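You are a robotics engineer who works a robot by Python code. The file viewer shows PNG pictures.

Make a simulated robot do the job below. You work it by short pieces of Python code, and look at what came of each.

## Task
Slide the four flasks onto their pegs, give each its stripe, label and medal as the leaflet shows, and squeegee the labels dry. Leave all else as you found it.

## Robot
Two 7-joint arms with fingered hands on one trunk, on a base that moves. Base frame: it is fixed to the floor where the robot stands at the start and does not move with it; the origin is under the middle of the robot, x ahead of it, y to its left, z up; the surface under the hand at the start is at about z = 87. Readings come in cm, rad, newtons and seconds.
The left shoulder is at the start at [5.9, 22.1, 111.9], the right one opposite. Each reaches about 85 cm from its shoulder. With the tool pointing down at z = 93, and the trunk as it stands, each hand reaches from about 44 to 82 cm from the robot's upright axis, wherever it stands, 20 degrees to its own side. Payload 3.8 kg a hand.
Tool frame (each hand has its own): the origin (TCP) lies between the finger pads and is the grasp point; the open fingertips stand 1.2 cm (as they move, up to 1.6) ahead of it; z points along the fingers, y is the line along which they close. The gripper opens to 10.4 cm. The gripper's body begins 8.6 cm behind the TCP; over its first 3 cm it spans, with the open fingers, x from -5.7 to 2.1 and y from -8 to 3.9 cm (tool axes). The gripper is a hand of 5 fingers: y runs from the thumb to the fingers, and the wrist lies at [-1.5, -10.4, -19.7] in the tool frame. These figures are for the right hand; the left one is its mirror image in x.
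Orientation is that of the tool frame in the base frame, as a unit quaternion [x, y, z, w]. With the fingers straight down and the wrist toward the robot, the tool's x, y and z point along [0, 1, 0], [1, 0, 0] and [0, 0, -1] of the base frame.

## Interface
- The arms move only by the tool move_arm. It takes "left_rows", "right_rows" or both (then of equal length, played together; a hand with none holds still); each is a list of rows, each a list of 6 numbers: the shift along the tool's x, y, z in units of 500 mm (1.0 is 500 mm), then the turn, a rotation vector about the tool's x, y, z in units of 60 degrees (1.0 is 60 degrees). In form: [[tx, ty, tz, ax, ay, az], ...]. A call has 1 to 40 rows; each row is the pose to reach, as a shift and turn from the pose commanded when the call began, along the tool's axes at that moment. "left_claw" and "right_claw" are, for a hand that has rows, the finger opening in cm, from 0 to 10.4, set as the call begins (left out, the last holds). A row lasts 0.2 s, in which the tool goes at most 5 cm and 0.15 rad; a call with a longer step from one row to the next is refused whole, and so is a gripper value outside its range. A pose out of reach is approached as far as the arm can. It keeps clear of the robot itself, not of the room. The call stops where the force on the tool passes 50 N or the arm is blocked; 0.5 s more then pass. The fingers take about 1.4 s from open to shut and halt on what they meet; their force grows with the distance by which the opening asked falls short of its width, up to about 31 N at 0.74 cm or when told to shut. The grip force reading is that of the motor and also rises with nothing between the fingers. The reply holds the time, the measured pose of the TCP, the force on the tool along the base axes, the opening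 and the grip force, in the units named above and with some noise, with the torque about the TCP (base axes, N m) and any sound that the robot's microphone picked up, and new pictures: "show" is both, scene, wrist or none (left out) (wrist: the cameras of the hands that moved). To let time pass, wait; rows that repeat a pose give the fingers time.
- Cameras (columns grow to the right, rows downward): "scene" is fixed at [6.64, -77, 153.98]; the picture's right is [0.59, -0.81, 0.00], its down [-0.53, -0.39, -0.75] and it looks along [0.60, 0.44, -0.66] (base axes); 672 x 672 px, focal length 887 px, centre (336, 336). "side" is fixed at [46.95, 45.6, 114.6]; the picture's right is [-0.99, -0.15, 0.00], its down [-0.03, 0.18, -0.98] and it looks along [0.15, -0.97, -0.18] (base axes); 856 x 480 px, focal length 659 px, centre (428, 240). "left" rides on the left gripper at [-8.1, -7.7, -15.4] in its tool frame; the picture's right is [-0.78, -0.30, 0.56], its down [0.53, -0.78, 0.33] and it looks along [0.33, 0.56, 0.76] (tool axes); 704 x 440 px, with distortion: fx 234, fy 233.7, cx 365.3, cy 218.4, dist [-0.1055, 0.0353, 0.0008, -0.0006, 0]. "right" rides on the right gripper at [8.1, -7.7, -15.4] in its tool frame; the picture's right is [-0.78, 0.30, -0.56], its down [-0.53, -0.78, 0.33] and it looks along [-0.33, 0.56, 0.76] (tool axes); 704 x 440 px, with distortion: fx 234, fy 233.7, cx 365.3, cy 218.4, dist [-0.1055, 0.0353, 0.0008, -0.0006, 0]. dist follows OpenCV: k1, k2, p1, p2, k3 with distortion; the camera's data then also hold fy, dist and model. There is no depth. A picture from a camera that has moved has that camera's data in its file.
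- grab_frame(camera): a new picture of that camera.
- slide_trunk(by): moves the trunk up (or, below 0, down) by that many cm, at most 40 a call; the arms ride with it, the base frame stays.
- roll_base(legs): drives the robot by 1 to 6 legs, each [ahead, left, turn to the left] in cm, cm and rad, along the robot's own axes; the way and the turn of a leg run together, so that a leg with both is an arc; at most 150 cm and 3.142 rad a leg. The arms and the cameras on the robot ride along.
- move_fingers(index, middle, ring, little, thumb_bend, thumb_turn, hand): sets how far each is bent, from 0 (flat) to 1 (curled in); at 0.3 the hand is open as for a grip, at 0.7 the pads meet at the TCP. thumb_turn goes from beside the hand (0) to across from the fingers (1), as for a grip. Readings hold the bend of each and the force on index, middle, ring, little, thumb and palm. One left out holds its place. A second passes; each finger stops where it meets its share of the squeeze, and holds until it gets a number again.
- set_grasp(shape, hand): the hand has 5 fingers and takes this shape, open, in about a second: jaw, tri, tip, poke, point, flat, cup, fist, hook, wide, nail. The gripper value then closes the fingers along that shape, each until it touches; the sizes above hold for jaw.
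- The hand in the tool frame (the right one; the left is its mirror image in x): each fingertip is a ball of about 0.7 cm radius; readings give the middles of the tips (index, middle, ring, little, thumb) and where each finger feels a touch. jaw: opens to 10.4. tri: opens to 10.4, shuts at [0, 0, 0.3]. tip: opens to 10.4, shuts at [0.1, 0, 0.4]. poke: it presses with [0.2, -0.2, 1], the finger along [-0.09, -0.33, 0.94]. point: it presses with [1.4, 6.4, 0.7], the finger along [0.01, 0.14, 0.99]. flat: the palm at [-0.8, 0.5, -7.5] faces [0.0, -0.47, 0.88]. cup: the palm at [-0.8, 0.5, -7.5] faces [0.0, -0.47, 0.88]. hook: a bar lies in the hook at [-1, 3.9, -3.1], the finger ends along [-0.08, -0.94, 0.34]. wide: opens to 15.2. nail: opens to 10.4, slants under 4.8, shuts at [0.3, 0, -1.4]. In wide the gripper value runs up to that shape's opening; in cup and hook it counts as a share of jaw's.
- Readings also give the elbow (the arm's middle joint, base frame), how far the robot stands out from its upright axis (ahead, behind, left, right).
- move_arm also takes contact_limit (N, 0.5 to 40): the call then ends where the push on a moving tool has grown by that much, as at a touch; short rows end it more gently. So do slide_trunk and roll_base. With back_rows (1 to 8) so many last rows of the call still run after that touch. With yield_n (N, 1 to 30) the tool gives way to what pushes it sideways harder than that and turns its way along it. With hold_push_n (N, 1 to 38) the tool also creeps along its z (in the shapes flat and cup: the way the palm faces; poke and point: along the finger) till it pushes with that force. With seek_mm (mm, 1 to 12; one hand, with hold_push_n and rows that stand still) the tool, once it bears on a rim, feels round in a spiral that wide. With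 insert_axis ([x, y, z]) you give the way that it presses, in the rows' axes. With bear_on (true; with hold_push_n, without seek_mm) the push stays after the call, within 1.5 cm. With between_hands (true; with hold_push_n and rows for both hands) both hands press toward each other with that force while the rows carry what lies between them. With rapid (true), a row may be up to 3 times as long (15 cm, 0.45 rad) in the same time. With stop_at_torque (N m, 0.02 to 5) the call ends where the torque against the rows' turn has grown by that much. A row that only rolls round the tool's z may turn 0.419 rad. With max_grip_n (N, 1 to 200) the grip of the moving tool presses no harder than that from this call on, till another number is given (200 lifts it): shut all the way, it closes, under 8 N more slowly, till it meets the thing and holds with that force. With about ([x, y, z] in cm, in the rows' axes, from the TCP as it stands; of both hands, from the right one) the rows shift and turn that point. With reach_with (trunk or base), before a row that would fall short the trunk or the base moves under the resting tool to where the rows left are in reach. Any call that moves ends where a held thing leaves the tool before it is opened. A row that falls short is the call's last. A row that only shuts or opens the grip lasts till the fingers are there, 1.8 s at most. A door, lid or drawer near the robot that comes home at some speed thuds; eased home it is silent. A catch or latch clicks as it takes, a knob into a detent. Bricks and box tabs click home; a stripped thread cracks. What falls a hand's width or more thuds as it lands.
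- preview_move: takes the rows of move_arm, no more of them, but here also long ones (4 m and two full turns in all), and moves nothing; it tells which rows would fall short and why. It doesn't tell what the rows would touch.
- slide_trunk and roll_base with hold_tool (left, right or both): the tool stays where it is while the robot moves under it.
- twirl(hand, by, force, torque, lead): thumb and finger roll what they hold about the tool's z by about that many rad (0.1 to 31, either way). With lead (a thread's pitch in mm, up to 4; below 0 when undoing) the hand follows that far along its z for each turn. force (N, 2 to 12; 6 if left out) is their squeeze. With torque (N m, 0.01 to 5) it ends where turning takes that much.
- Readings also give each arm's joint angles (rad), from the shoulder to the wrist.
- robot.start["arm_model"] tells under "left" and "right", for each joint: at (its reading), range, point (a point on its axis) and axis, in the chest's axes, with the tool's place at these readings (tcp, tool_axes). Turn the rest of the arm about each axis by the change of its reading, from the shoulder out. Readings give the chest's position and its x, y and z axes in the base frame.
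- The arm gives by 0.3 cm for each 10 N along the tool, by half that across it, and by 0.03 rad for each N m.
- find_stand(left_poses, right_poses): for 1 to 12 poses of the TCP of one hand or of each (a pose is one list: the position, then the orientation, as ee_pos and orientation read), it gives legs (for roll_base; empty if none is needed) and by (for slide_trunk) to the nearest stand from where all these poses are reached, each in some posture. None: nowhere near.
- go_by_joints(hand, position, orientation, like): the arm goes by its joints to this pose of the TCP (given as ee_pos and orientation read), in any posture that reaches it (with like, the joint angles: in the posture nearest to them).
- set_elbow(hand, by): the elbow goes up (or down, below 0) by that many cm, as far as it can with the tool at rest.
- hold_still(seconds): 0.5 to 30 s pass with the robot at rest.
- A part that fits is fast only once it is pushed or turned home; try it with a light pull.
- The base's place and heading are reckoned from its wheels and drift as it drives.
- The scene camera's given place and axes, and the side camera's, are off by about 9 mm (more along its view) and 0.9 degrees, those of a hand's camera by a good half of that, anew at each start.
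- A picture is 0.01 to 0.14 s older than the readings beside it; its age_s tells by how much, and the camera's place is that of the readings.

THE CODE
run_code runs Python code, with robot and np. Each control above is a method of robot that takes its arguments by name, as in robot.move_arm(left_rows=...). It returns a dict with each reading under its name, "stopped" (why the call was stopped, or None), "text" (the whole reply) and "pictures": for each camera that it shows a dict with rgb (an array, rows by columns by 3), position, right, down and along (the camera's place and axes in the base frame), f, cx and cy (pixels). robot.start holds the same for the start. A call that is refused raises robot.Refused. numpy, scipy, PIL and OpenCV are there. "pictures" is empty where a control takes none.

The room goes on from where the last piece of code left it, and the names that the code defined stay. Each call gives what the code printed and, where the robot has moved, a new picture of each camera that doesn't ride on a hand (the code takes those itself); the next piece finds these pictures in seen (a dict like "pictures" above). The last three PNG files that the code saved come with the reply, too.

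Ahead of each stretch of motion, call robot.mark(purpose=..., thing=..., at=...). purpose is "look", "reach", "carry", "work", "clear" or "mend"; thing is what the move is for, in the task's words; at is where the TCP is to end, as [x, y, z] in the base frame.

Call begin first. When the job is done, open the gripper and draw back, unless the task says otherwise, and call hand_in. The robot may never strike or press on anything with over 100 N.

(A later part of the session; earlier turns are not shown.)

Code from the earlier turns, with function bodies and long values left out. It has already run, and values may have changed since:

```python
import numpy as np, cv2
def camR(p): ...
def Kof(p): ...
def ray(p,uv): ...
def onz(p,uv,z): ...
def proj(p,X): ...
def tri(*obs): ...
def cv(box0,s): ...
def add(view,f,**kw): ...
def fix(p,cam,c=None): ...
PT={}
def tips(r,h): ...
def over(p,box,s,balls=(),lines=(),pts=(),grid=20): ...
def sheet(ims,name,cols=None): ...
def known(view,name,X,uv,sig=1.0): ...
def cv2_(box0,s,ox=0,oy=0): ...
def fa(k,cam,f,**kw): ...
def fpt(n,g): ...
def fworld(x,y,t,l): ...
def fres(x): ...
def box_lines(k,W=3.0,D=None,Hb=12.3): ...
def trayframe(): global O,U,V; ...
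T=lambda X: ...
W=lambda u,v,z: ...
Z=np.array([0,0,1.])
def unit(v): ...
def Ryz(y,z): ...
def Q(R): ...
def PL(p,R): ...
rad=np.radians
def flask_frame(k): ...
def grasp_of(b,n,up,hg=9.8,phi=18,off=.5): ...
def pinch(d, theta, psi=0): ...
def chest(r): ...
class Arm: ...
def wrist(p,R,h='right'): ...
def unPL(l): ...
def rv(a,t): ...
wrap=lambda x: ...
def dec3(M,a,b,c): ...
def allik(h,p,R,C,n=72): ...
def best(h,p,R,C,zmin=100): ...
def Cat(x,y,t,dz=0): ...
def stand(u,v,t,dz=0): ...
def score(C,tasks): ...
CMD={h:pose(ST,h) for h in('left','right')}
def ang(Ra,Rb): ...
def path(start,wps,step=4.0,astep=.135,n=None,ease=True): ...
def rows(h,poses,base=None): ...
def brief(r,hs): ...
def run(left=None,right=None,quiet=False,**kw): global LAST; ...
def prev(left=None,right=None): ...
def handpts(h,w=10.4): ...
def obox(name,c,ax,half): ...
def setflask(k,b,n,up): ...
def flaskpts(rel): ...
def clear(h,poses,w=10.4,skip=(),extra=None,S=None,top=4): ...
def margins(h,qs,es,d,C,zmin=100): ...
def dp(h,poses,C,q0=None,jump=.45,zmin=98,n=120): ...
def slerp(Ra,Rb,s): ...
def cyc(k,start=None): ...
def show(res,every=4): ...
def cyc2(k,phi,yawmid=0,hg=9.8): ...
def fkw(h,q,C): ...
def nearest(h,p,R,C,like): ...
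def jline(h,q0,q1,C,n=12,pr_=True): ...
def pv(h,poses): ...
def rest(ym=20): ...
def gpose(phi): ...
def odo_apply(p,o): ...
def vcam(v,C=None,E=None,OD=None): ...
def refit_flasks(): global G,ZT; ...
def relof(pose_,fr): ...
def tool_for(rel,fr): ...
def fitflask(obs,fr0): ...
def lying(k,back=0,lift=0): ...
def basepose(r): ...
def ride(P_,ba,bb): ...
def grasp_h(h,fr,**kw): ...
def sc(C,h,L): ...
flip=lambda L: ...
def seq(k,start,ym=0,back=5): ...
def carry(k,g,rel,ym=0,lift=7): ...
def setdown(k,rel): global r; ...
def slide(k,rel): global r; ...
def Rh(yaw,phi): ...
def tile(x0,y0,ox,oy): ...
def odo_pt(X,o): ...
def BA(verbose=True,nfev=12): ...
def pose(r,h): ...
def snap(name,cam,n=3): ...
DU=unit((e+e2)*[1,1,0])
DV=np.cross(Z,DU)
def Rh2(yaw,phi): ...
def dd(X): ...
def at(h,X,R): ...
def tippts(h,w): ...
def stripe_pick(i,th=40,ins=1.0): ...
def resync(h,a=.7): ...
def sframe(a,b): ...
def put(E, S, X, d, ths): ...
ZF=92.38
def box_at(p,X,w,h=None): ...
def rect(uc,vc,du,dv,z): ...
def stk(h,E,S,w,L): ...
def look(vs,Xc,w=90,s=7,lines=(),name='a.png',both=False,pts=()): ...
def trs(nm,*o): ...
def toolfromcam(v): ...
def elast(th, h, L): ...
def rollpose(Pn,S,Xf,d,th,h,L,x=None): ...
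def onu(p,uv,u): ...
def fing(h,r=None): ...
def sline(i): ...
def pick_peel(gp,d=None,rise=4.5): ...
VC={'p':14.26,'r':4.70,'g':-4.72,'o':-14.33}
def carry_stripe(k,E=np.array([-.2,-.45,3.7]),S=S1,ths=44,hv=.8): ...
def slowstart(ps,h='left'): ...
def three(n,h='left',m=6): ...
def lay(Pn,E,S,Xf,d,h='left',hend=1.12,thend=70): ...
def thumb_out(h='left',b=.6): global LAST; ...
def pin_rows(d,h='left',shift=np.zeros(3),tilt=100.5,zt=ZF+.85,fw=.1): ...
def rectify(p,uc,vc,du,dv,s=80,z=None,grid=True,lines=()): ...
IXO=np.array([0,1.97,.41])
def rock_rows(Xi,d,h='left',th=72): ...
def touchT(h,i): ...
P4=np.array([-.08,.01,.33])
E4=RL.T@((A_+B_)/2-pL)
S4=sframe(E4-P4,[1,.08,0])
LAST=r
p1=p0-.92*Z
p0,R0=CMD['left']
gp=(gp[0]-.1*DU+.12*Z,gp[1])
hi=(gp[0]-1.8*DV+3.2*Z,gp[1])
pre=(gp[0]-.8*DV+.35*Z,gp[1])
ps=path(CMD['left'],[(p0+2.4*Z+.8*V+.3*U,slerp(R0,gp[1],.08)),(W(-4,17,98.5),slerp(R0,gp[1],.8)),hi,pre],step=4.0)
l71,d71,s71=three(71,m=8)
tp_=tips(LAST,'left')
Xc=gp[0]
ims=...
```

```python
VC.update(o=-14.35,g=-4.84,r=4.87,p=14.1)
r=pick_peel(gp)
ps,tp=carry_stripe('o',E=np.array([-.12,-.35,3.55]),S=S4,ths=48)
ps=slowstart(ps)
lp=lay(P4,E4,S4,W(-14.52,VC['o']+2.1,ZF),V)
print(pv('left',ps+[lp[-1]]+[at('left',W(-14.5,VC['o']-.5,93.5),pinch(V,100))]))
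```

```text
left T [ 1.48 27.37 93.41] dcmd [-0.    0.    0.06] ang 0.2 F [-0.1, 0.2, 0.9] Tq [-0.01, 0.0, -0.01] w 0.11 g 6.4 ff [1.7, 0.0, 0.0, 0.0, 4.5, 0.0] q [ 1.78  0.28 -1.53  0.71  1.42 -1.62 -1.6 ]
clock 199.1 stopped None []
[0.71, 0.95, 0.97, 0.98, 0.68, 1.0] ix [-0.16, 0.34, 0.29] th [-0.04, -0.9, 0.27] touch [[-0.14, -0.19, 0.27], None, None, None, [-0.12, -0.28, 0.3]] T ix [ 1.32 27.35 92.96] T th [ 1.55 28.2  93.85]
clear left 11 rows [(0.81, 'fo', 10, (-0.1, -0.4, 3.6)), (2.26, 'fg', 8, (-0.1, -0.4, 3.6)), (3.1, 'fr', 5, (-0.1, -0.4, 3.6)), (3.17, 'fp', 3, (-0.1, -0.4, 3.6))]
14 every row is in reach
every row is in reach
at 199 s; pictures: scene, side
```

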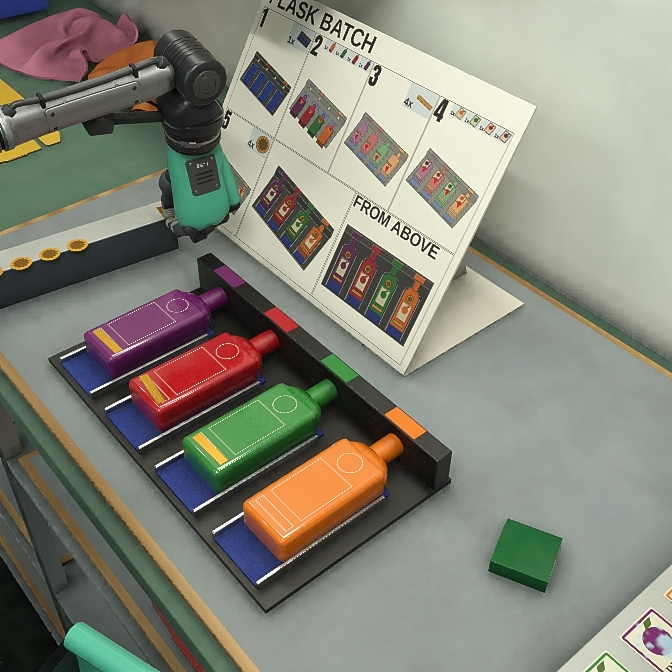

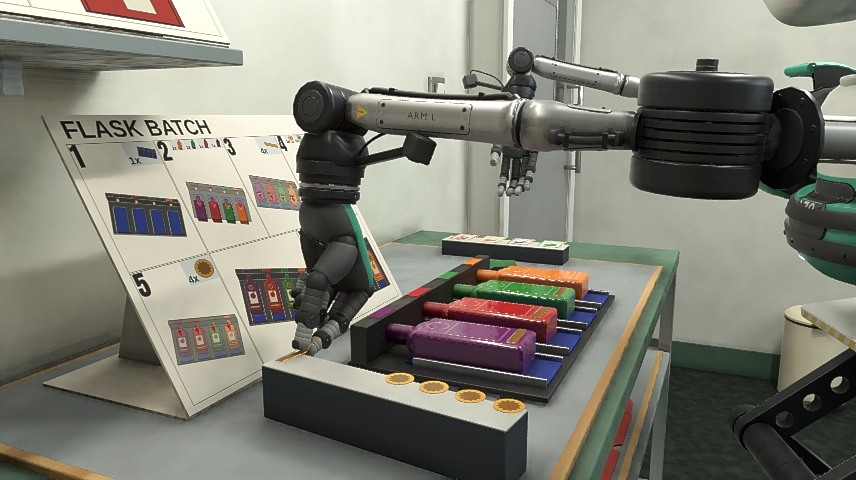

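```python
robot.mark(purpose='carry',thing='stripe for the orange flask',at=list(map(float,tp[0])))
r=run(left=ps); fing('left')
l72,d72,s72=three(72)
fl,fd,fs_=look((l72,d72,s72),W(-14.51,VC['o']+.7,93.2),70,9,lines=[rect(-14.51,VC['o'],.82,4.25,ZF),stk('left',np.array([-.12,-.35,3.55]),S4,.9,4.4)],both=True)
```

```text
left T [-14.35 -14.59  95.79] dcmd [ 0.07 -0.06 -0.06] ang 0.35 F [-0.4, 0.6, 0.1] Tq [0.01, -0.01, 0.0] w 0.11 g 6.6 ff [3.6, 0.0, 0.1, 0.0, 4.2, 0.0] q [ 1.88 -0.05 -1.51  1.51  1.64 -1.61 -0.29]
clock 202.9 stopped None []
[0.71, 1.0, 1.0, 1.0, 0.68, 1.0] ix [-0.16, 0.34, 0.29] th [-0.04, -0.94, 0.2] touch [[-0.04, -0.18, 0.32], None, None, None, [-0.13, -0.33, 0.33]] T ix [-14.48 -14.69  95.35] T th [-14.46 -13.72  96.19]
at 203 s; pictures: scene, side, a.png
```

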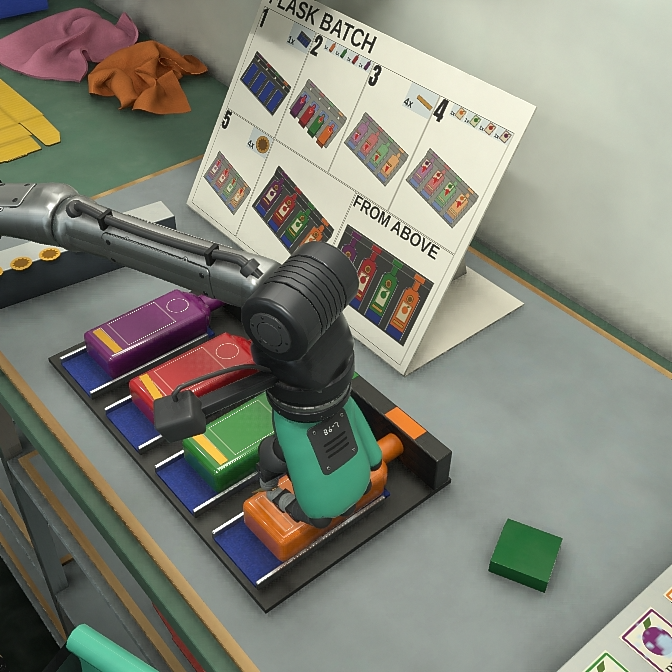

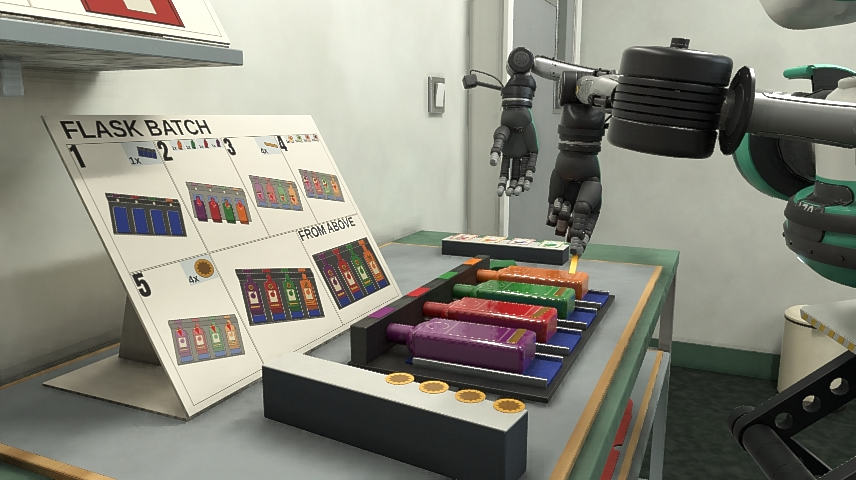

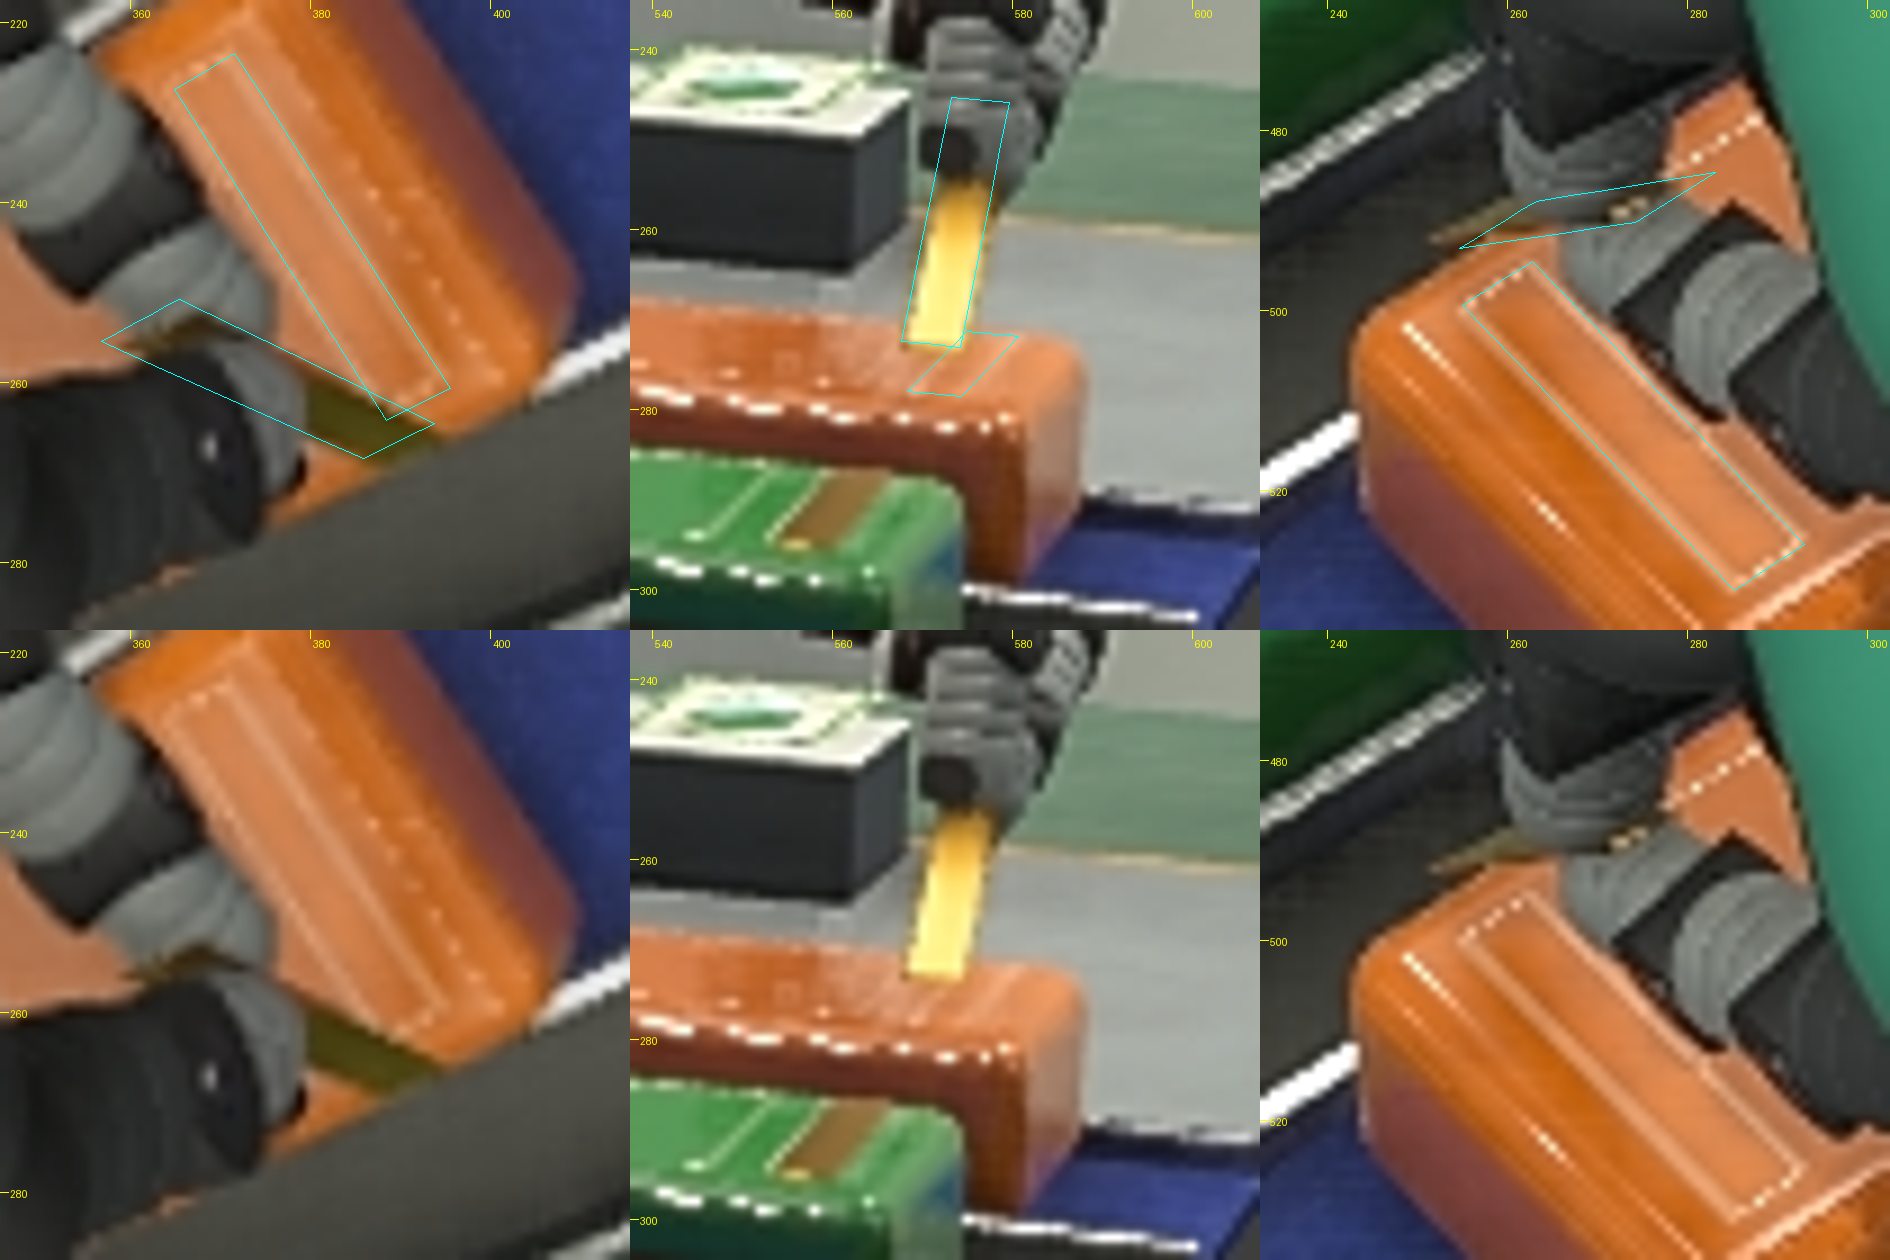

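```python
pL,RL=pose(LAST,'left')
A_=trs('far-u',(l72,fl(452+10,1073+3)),(d72,fd(963,980)),(s72,fs_(1427,872)))
B_=trs('far+u',(l72,fl(390+10,1098+3)),(d72,fd(905,973)),(s72,fs_(1500,830)))
P5=np.array([-.09,-.26,.33]); E5=RL.T@((A_+B_)/2-pL); print(E5,np.linalg.norm(E5-P5))
S5=sframe(E5-P5,[1,.06,0])
ps=lay(P5,E5,S5,W(-14.54,VC['o']+1.98,ZF),V,hend=1.12)
print([T(p).round(2).tolist() for p,R in [CMD['left']]+ps],[round(ang(a[1],b[1]),3) for a,b in zip([CMD['left']]+ps,ps)])
r=run(left=ps); fing('left')
l73,d73,s73=three(73)
sheet([rectify(l73,-14.2,VC['o'],4,7,130),rectify(s73,-14.2,VC['o'],4,7,130)],'a.png')
```

```text
far-u [-15.02 -11.87  93.17] [-0.69 -0.64  3.72] [[-0.1, -0.3], [0.2, 0.2], [0.1, -0.7]]
far+u [-14.19 -11.9   93.15] [ 0.13 -0.55  3.72] [[-0.7, 0.2], [0.7, 0.4], [0.1, -0.6]]
[-0.28 -0.6   3.72] 3.41185077038225
[[-14.43, -14.55, 95.85], [-14.46, -15.07, 95.12], [-14.46, -15.38, 94.69], [-14.46, -15.61, 94.3], [-14.46, -15.69, 94.01], [-14.46, -15.68, 93.83], [-14.46, -15.68, 93.76]] [0.048, 0.047, 0.089, 0.105, 0.097, 0.05]
left T [-14.42 -15.47  93.66] dcmd [ 0.09  0.2  -0.1 ] ang 0.26 F [-0.5, -0.2, 0.9] Tq [0.01, -0.02, 0.0] w 0.11 g 5.9 ff [3.5, 0.1, 0.1, 0.1, 4.2, 0.1] q [ 1.69  0.19 -1.41  1.72  1.6  -1.33 -0.36]
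clock 204.5 stopped None []
[0.71, 1.0, 1.0, 1.0, 0.68, 1.0] ix [-0.16, 0.34, 0.29] th [-0.04, -0.94, 0.2] touch [[-0.08, -0.18, 0.37], None, None, None, [-0.17, -0.27, 0.24]] T ix [-14.54 -15.73  93.28] T th [-14.5  -14.51  93.69]
at 205 s; pictures: scene, side, a.png
```

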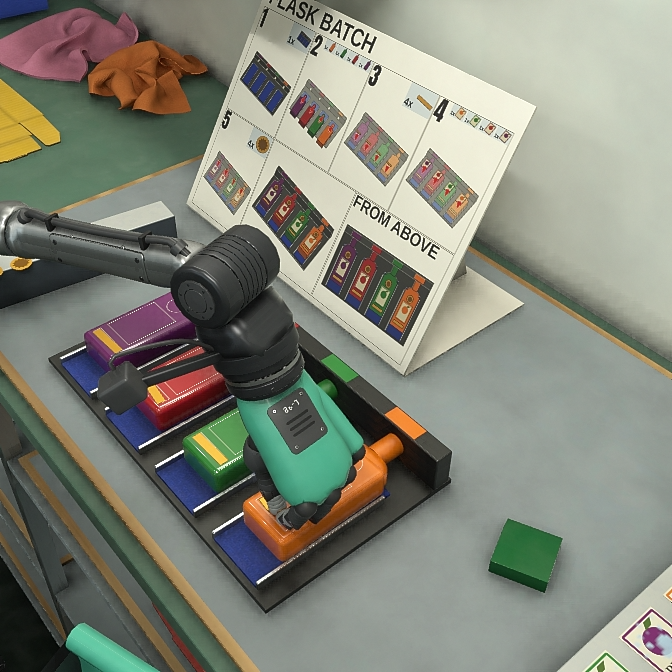

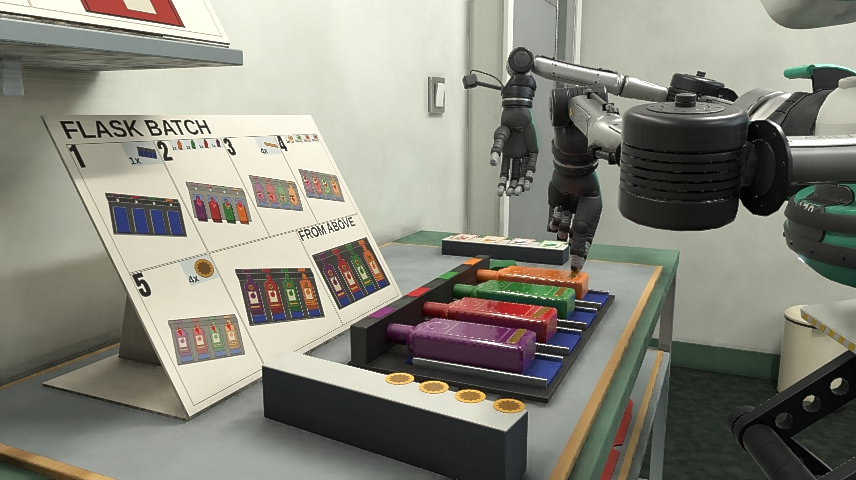

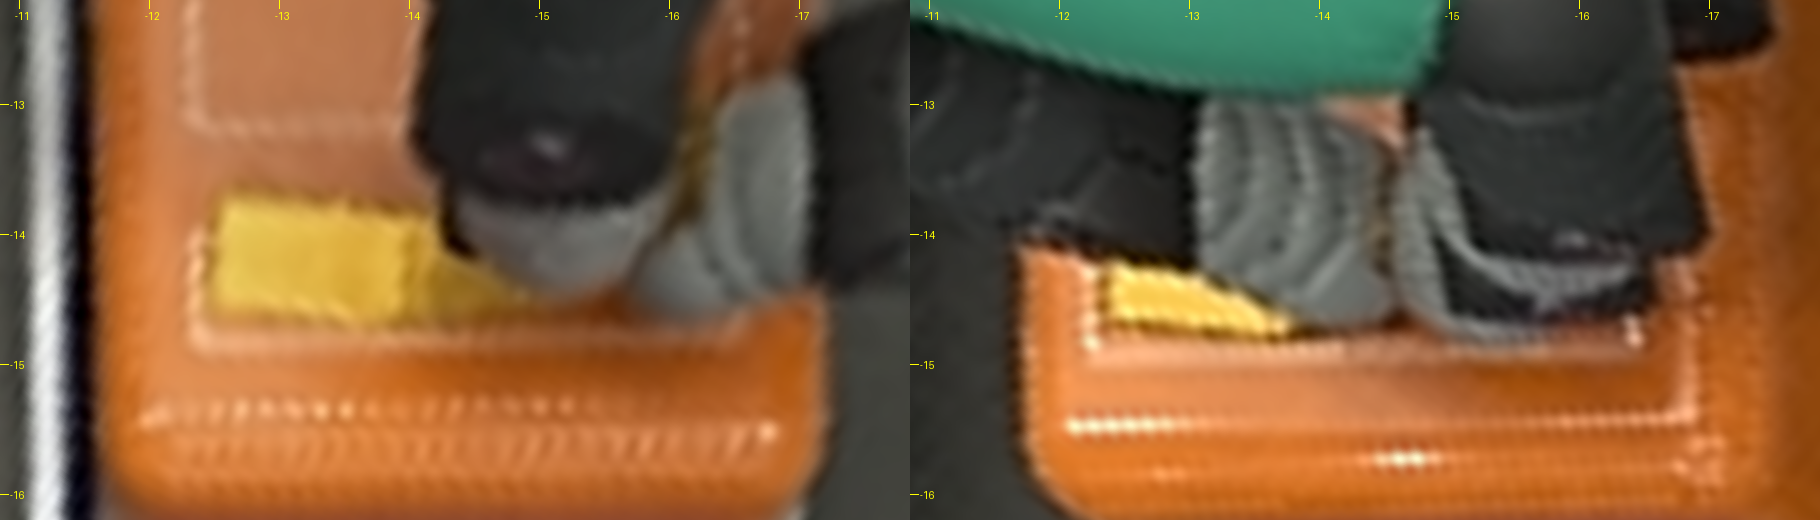

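```python
def yaw_about(h,Pn,deg,shift=np.zeros(3)):
    p0,R0=CMD[h]; X=p0+R0@Pn; R=rv(Z,rad(deg))[0]@R0; return (X+shift-R@Pn,R)
t_=yaw_about('left',P5,5,.03*U+.08*V+.06*Z)
r=run(left=[t_]); fing('left')
l74=snap('l74','left',4)
robot.mark(purpose='work',thing='press the stripe onto the orange flask',at=list(map(float,CMD['left'][0])))
thumb_out(b=.58)
l75,d75,s75=three(75)
sheet([rectify(l74,-14.2,VC['o'],4,7,88),rectify(l75,-14.2,VC['o'],4,7,88),rectify(s75,-14.2,VC['o'],4,7,88)],'a.png')
```

```text
left T [-14.42 -15.58  93.73] dcmd [-0.02  0.02 -0.09] ang 0.35 F [-0.2, -0.3, -0.1] Tq [0.0, 0.0, 0.01] w 0.11 g 5.3 ff [3.6, 0.0, 0.0, 0.0, 4.2, 0.0] q [ 1.7   0.2  -1.43  1.73  1.57 -1.31 -0.26]
clock 205.2 stopped None []
[0.71, 1.0, 1.0, 1.0, 0.68, 1.0] ix [-0.16, 0.34, 0.29] th [-0.04, -0.94, 0.2] touch [[-0.1, -0.21, 0.26], None, None, None, [-0.08, -0.29, 0.28]] T ix [-14.52 -15.85  93.35] T th [-14.59 -14.63  93.77]
[0.71, 1.0, 1.0, 1.0, 0.59, 1.0] ix [-0.16, 0.34, 0.29] th [0.08, -2.26, 0.25] touch [[-0.11, -0.04, -0.14], None, None, None, None] T ix [-14.49 -15.89  93.36] T th [-14.62 -13.37  94.06]
at 206 s; pictures: scene, side, a.png
```

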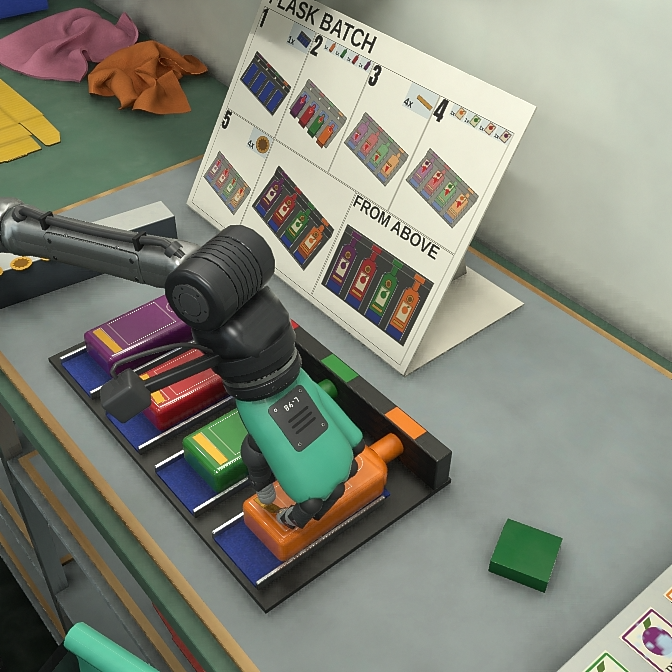

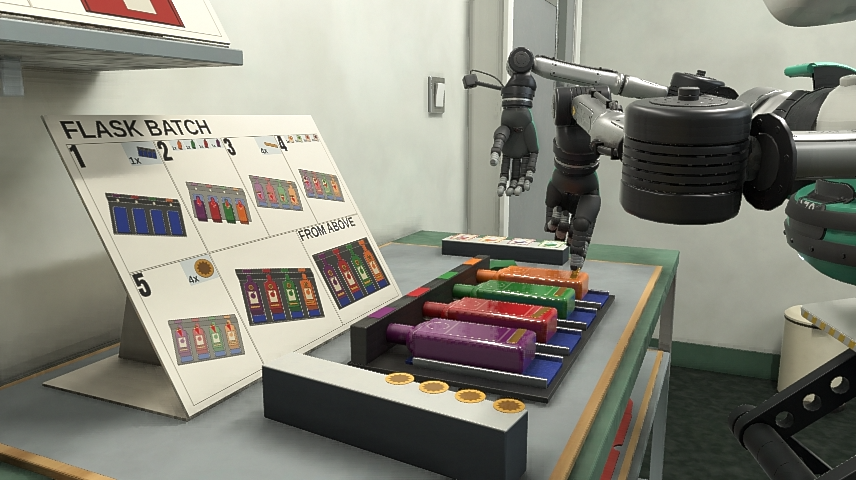

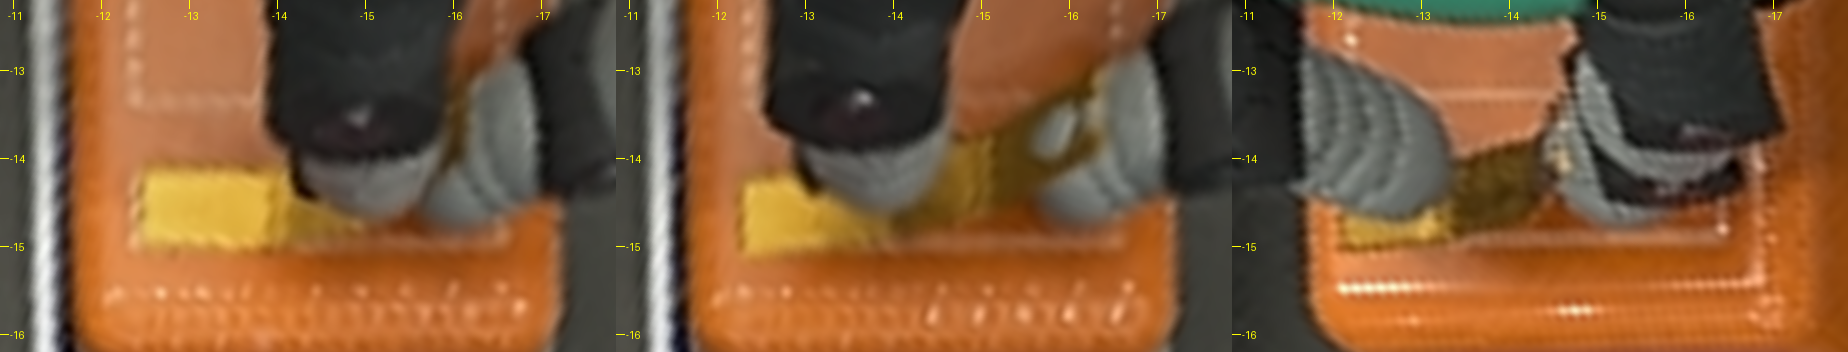

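```python
IX=np.array(LAST['left_fingertips'][0])
ps=pin_rows(V,shift=.03*U-.08*V,zt=ZF+1.0)
ps2=[]
for i,(p,R) in enumerate(ps):
    X=p+R@IX; R2=rv(Z,rad(-2.5)*min(1,(i+1)/3))[0]@R; ps2.append((X-R2@IX,R2))
r=run(left=ps2); fing('left')
l76,d76,s76=three(76)
sheet([rectify(l76,-14.2,VC['o'],4,7,130),rectify(s76,-14.2,VC['o'],4,7,130)],'a.png')
```

```text
dz 0.38 index [-14.47 -15.84  93.82] thumb [-14.59 -13.27  93.38]
left T [-14.34 -15.33  94.03] dcmd [ 0.03  0.1  -0.01] ang 0.09 F [-0.8, 0.1, 0.3] Tq [-0.01, 0.04, -0.03] w 1.16 g 0.6 ff [0.9, 0.1, 0.0, 0.2, 0.1, 0.0] q [ 1.43  0.42 -1.25  1.83  1.72 -1.07 -0.52]
clock 207.8 stopped None []
[0.71, 1.0, 1.0, 1.0, 0.58, 1.0] ix [-0.16, 0.34, 0.29] th [0.16, -2.35, 0.35] touch [[-0.06, -0.09, -0.17], None, None, None, None] T ix [-14.46 -15.73  93.81] T th [-14.4  -13.08  93.25]
at 208 s; pictures: scene, side, a.png
```

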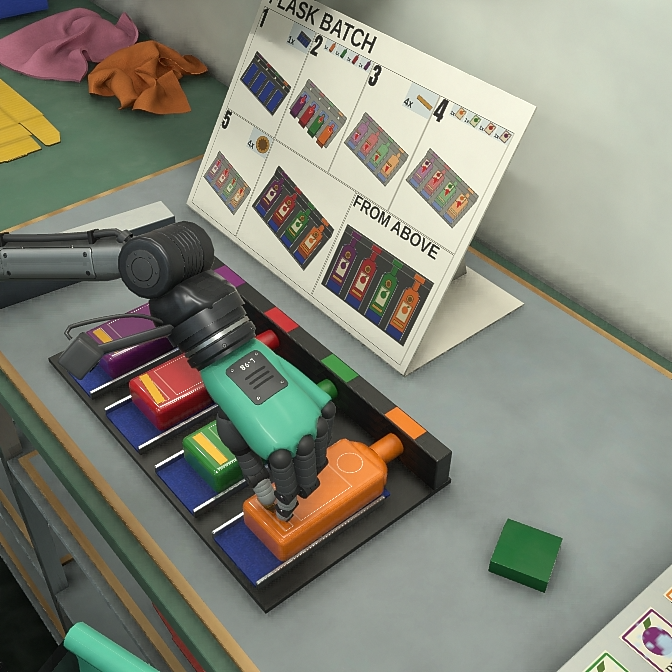

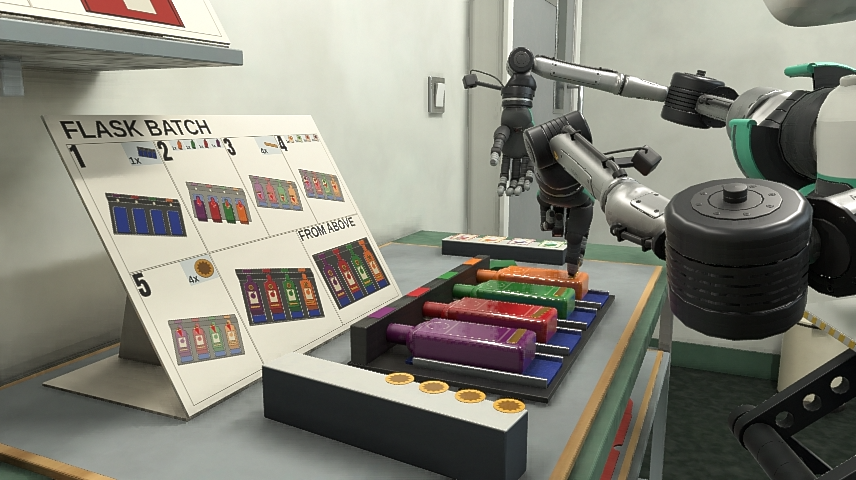

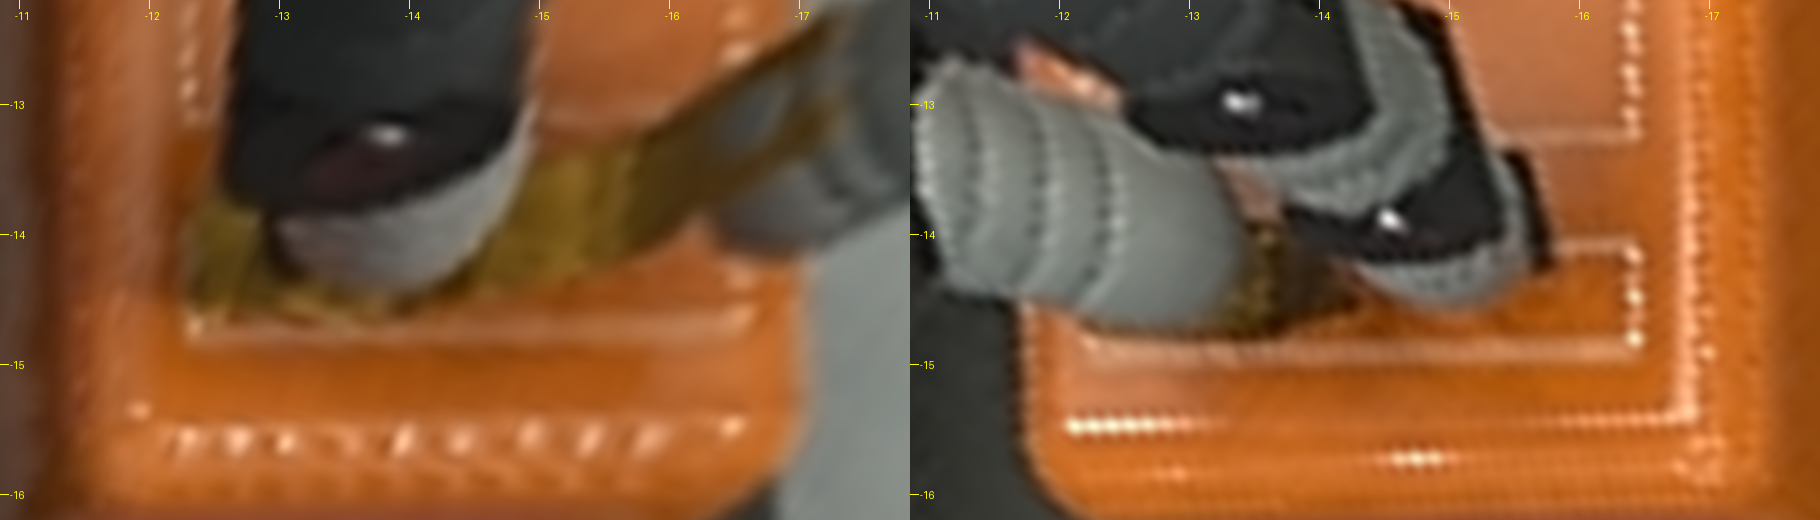

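```python
t_=yaw_about('left',IX,2.5,-.05*U)
r=run(left=[(t_[0]+.03*Z,t_[1]),(t_[0]-.18*Z,t_[1])]); fing('left'); print(touchT('left',4))
l77,d77,s77=three(77)
sheet([rectify(l77,-14.2,VC['o'],4,7,130),rectify(s77,-14.2,VC['o'],4,7,130)],'a.png')
```

```text
left T [-14.37 -15.46  94.04] dcmd [ 0.04 -0.04  0.18] ang 0.26 F [-0.3, 0.2, 2.8] Tq [0.07, -0.03, -0.02] w 1.11 g 1.7 ff [0.7, 0.0, 0.1, 0.0, 2.1, 0.1] q [ 1.45  0.43 -1.28  1.85  1.69 -1.03 -0.47]
clock 208.7 stopped None []
[0.71, 1.0, 1.0, 1.0, 0.58, 1.0] ix [-0.16, 0.34, 0.29] th [0.16, -2.35, 0.35] touch [[-0.12, -0.12, -0.15], None, None, None, [-0.18, -2.58, 1.11]] T ix [-14.47 -15.87  93.82] T th [-14.52 -13.22  93.25]
[-14.86 -13.18  92.46]
at 209 s; pictures: scene, side, a.png
```

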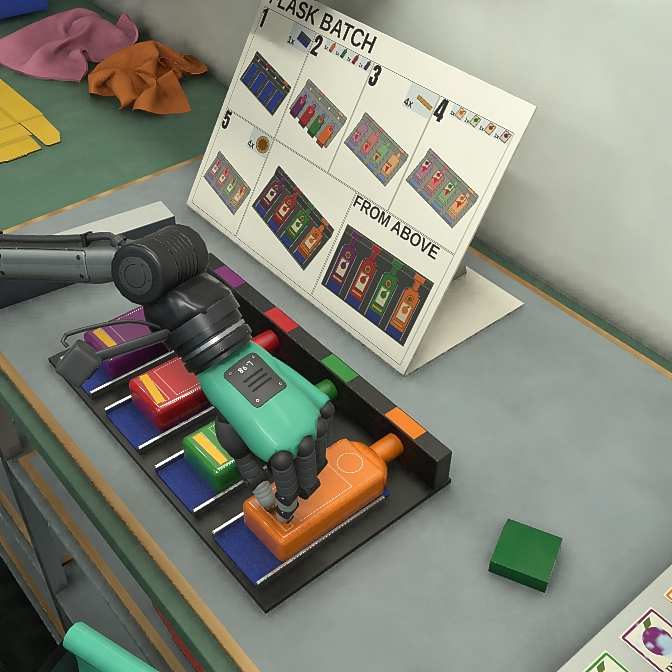

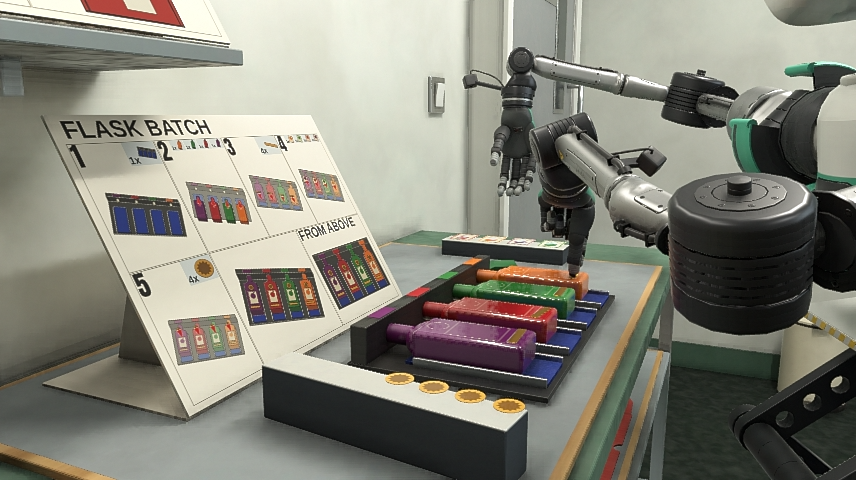

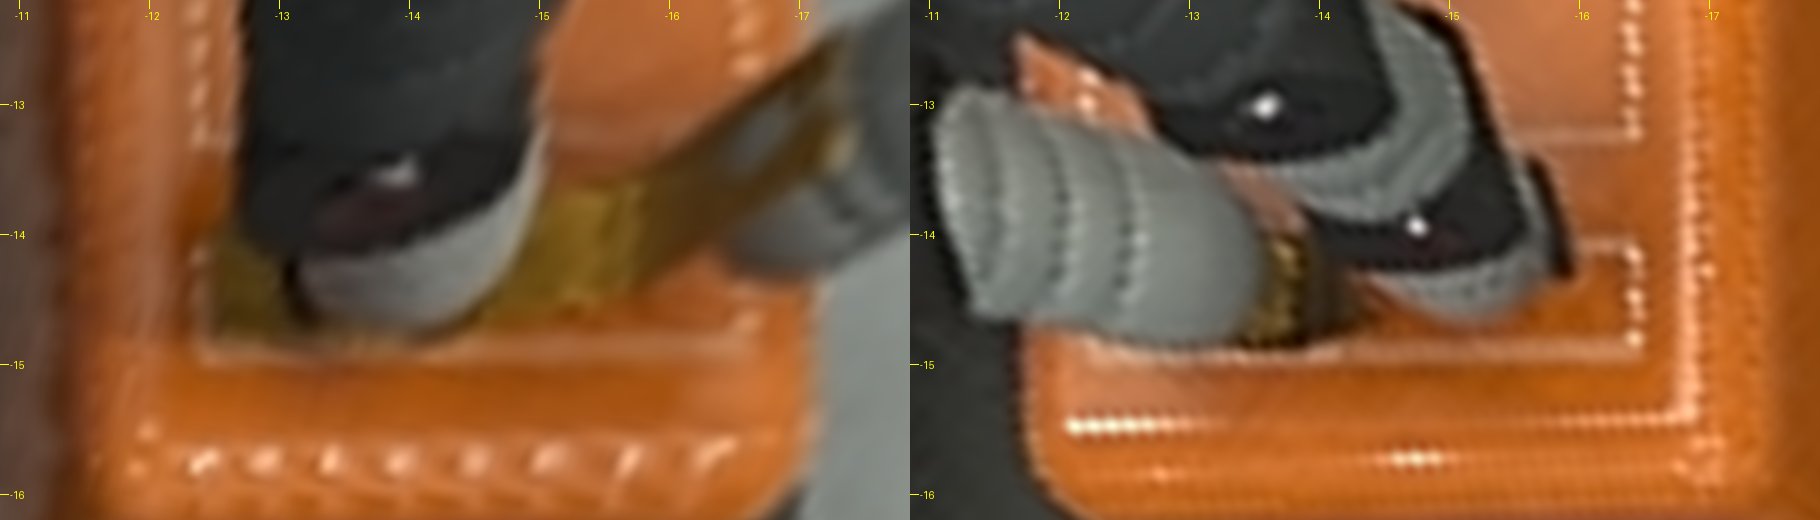

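```python
p0,R0=CMD['left']
r=run(left=[(p0-.1*Z+.1*U+.05*V,R0)]); print(touchT('left',4))
r=robot.move_fingers(index=.55,hand='left'); LAST=r; fing('left')
l78,d78,s78=three(78)
sheet([rectify(l78,-14.2,VC['o'],4,7,130),rectify(s78,-14.2,VC['o'],4,7,130)],'a.png')
```

```text
left T [-14.31 -15.41  93.94] dcmd [-0.   -0.02  0.18] ang 0.31 F [0.4, -0.9, 3.9] Tq [0.06, 0.02, 0.0] w 1.14 g 2.1 ff [0.4, 0.0, 0.0, 0.0, 2.6, 0.0] q [ 1.45  0.43 -1.28  1.85  1.69 -1.03 -0.47]
clock 209.3 stopped None []
[-14.98 -13.03  92.3 ]
[0.7, 1.0, 1.0, 1.0, 0.58, 1.0] ix [-0.3, 0.78, 0.37] th [0.07, -2.26, 0.15] touch [None, None, None, None, [-0.26, -2.48, 1.11]] T ix [-14.5  -16.33  93.62] T th [-14.55 -13.28  93.27]
at 211 s; pictures: scene, side, a.png
```

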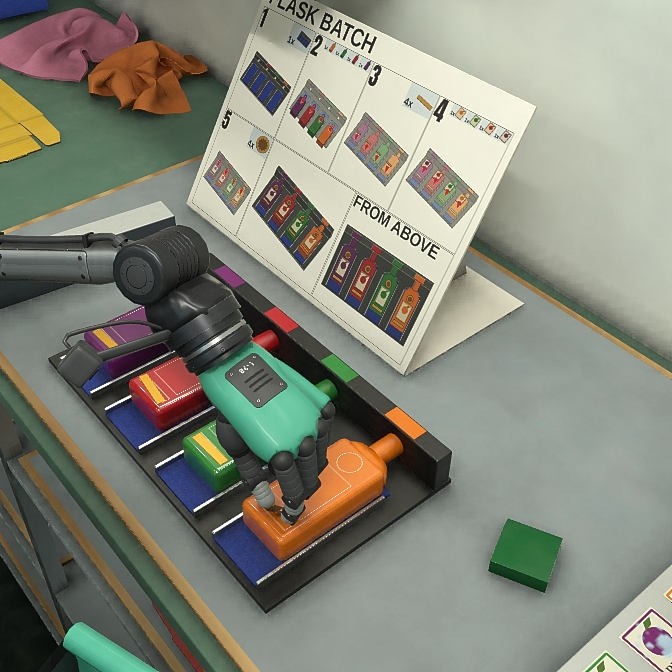

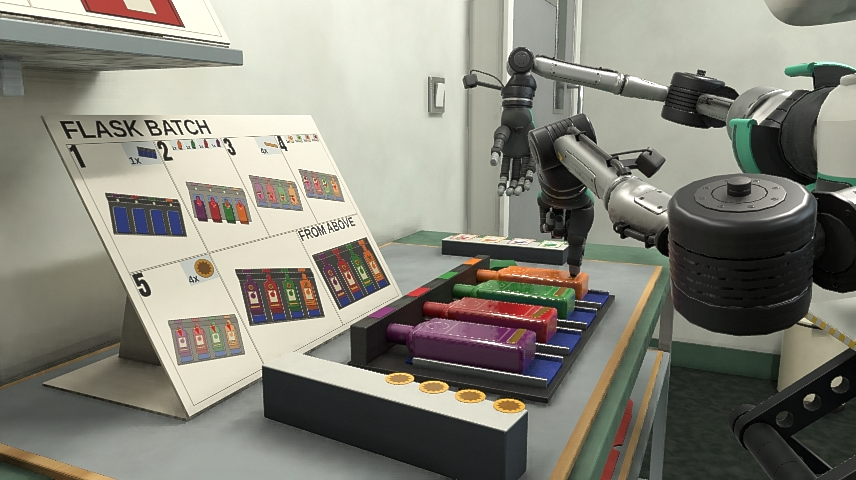

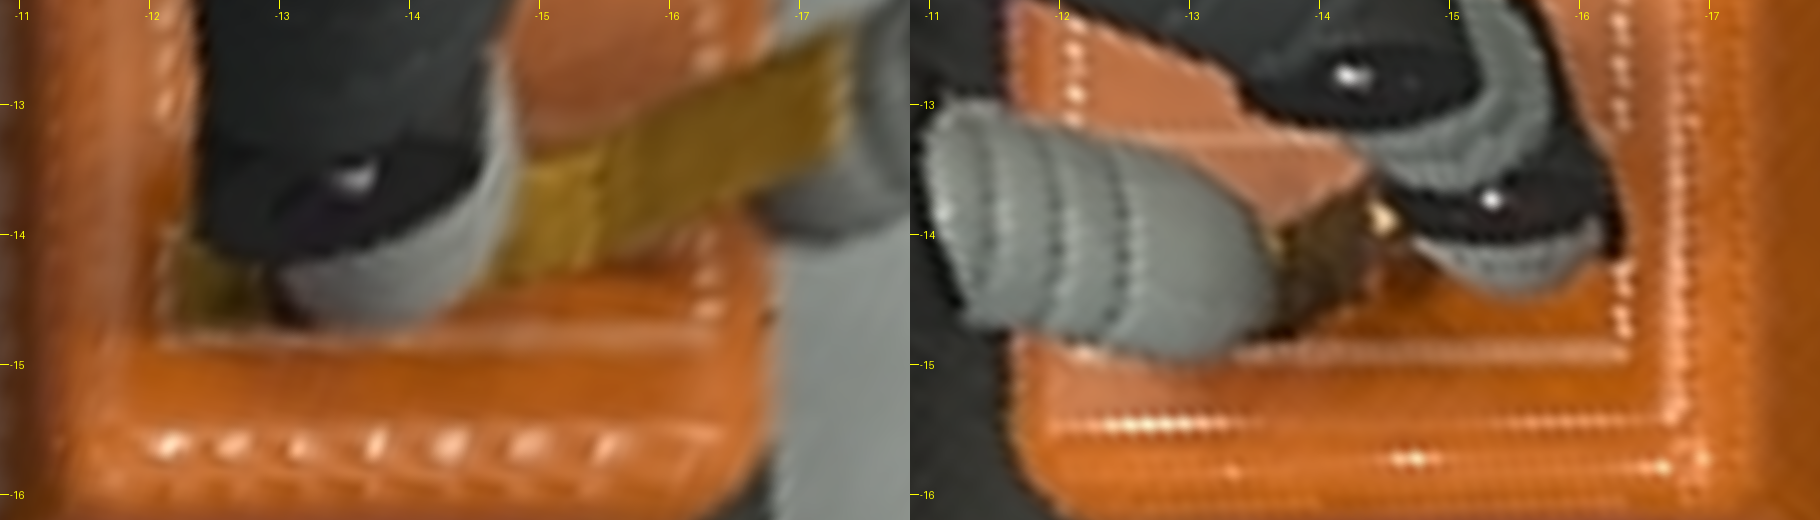

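```python
def tri_r(*o,z=None):
    z=ZF if z is None else z
    X,e=tri(*[(p,proj(p,W(u,v,z))) for p,u,v in o]); print(T(X).round(2),[x.tolist() for x in e]); return X
tri_r((l78,-13.4-.1,-17.35-.03),(s78,-13.85,-14.5))
l79,d79,s79=three(79,m=8)
sheet([rectify(l79,-14.2,VC['o'],4,7,88),rectify(s79,-14.2,VC['o'],4,7,88),over(d79,box_at(d79,W(-14.5,VC['o'],93.3),50,36),10)],'a.png')
```

```text
[-14.82 -15.81  94.43] [[-0.8, 0.2], [-0.5, 0.7]]
at 211 s; pictures: a.png
```

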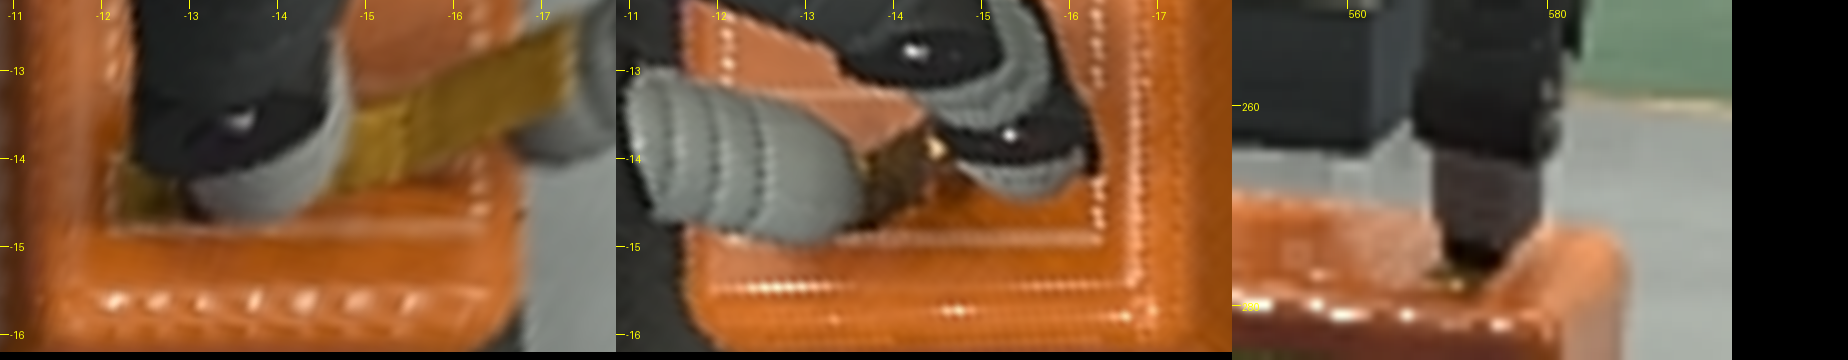

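```python
r=robot.move_fingers(index=.47,hand='left'); LAST=r; fing('left')
l80,d80,s80=three(80)
sheet([rectify(l80,-14.2,VC['o'],4,7,130),rectify(s80,-14.2,VC['o'],4,7,130)],'a.png')
```

```text
[0.63, 1.0, 1.0, 1.0, 0.58, 1.0] ix [-0.55, 1.61, 0.24] th [0.03, -2.32, 0.33] touch [None, None, None, None, [-0.15, -2.56, 1.18]] T ix [-14.69 -17.09  94.14] T th [-14.64 -13.2   93.32]
at 212 s; pictures: scene, side, a.png
```

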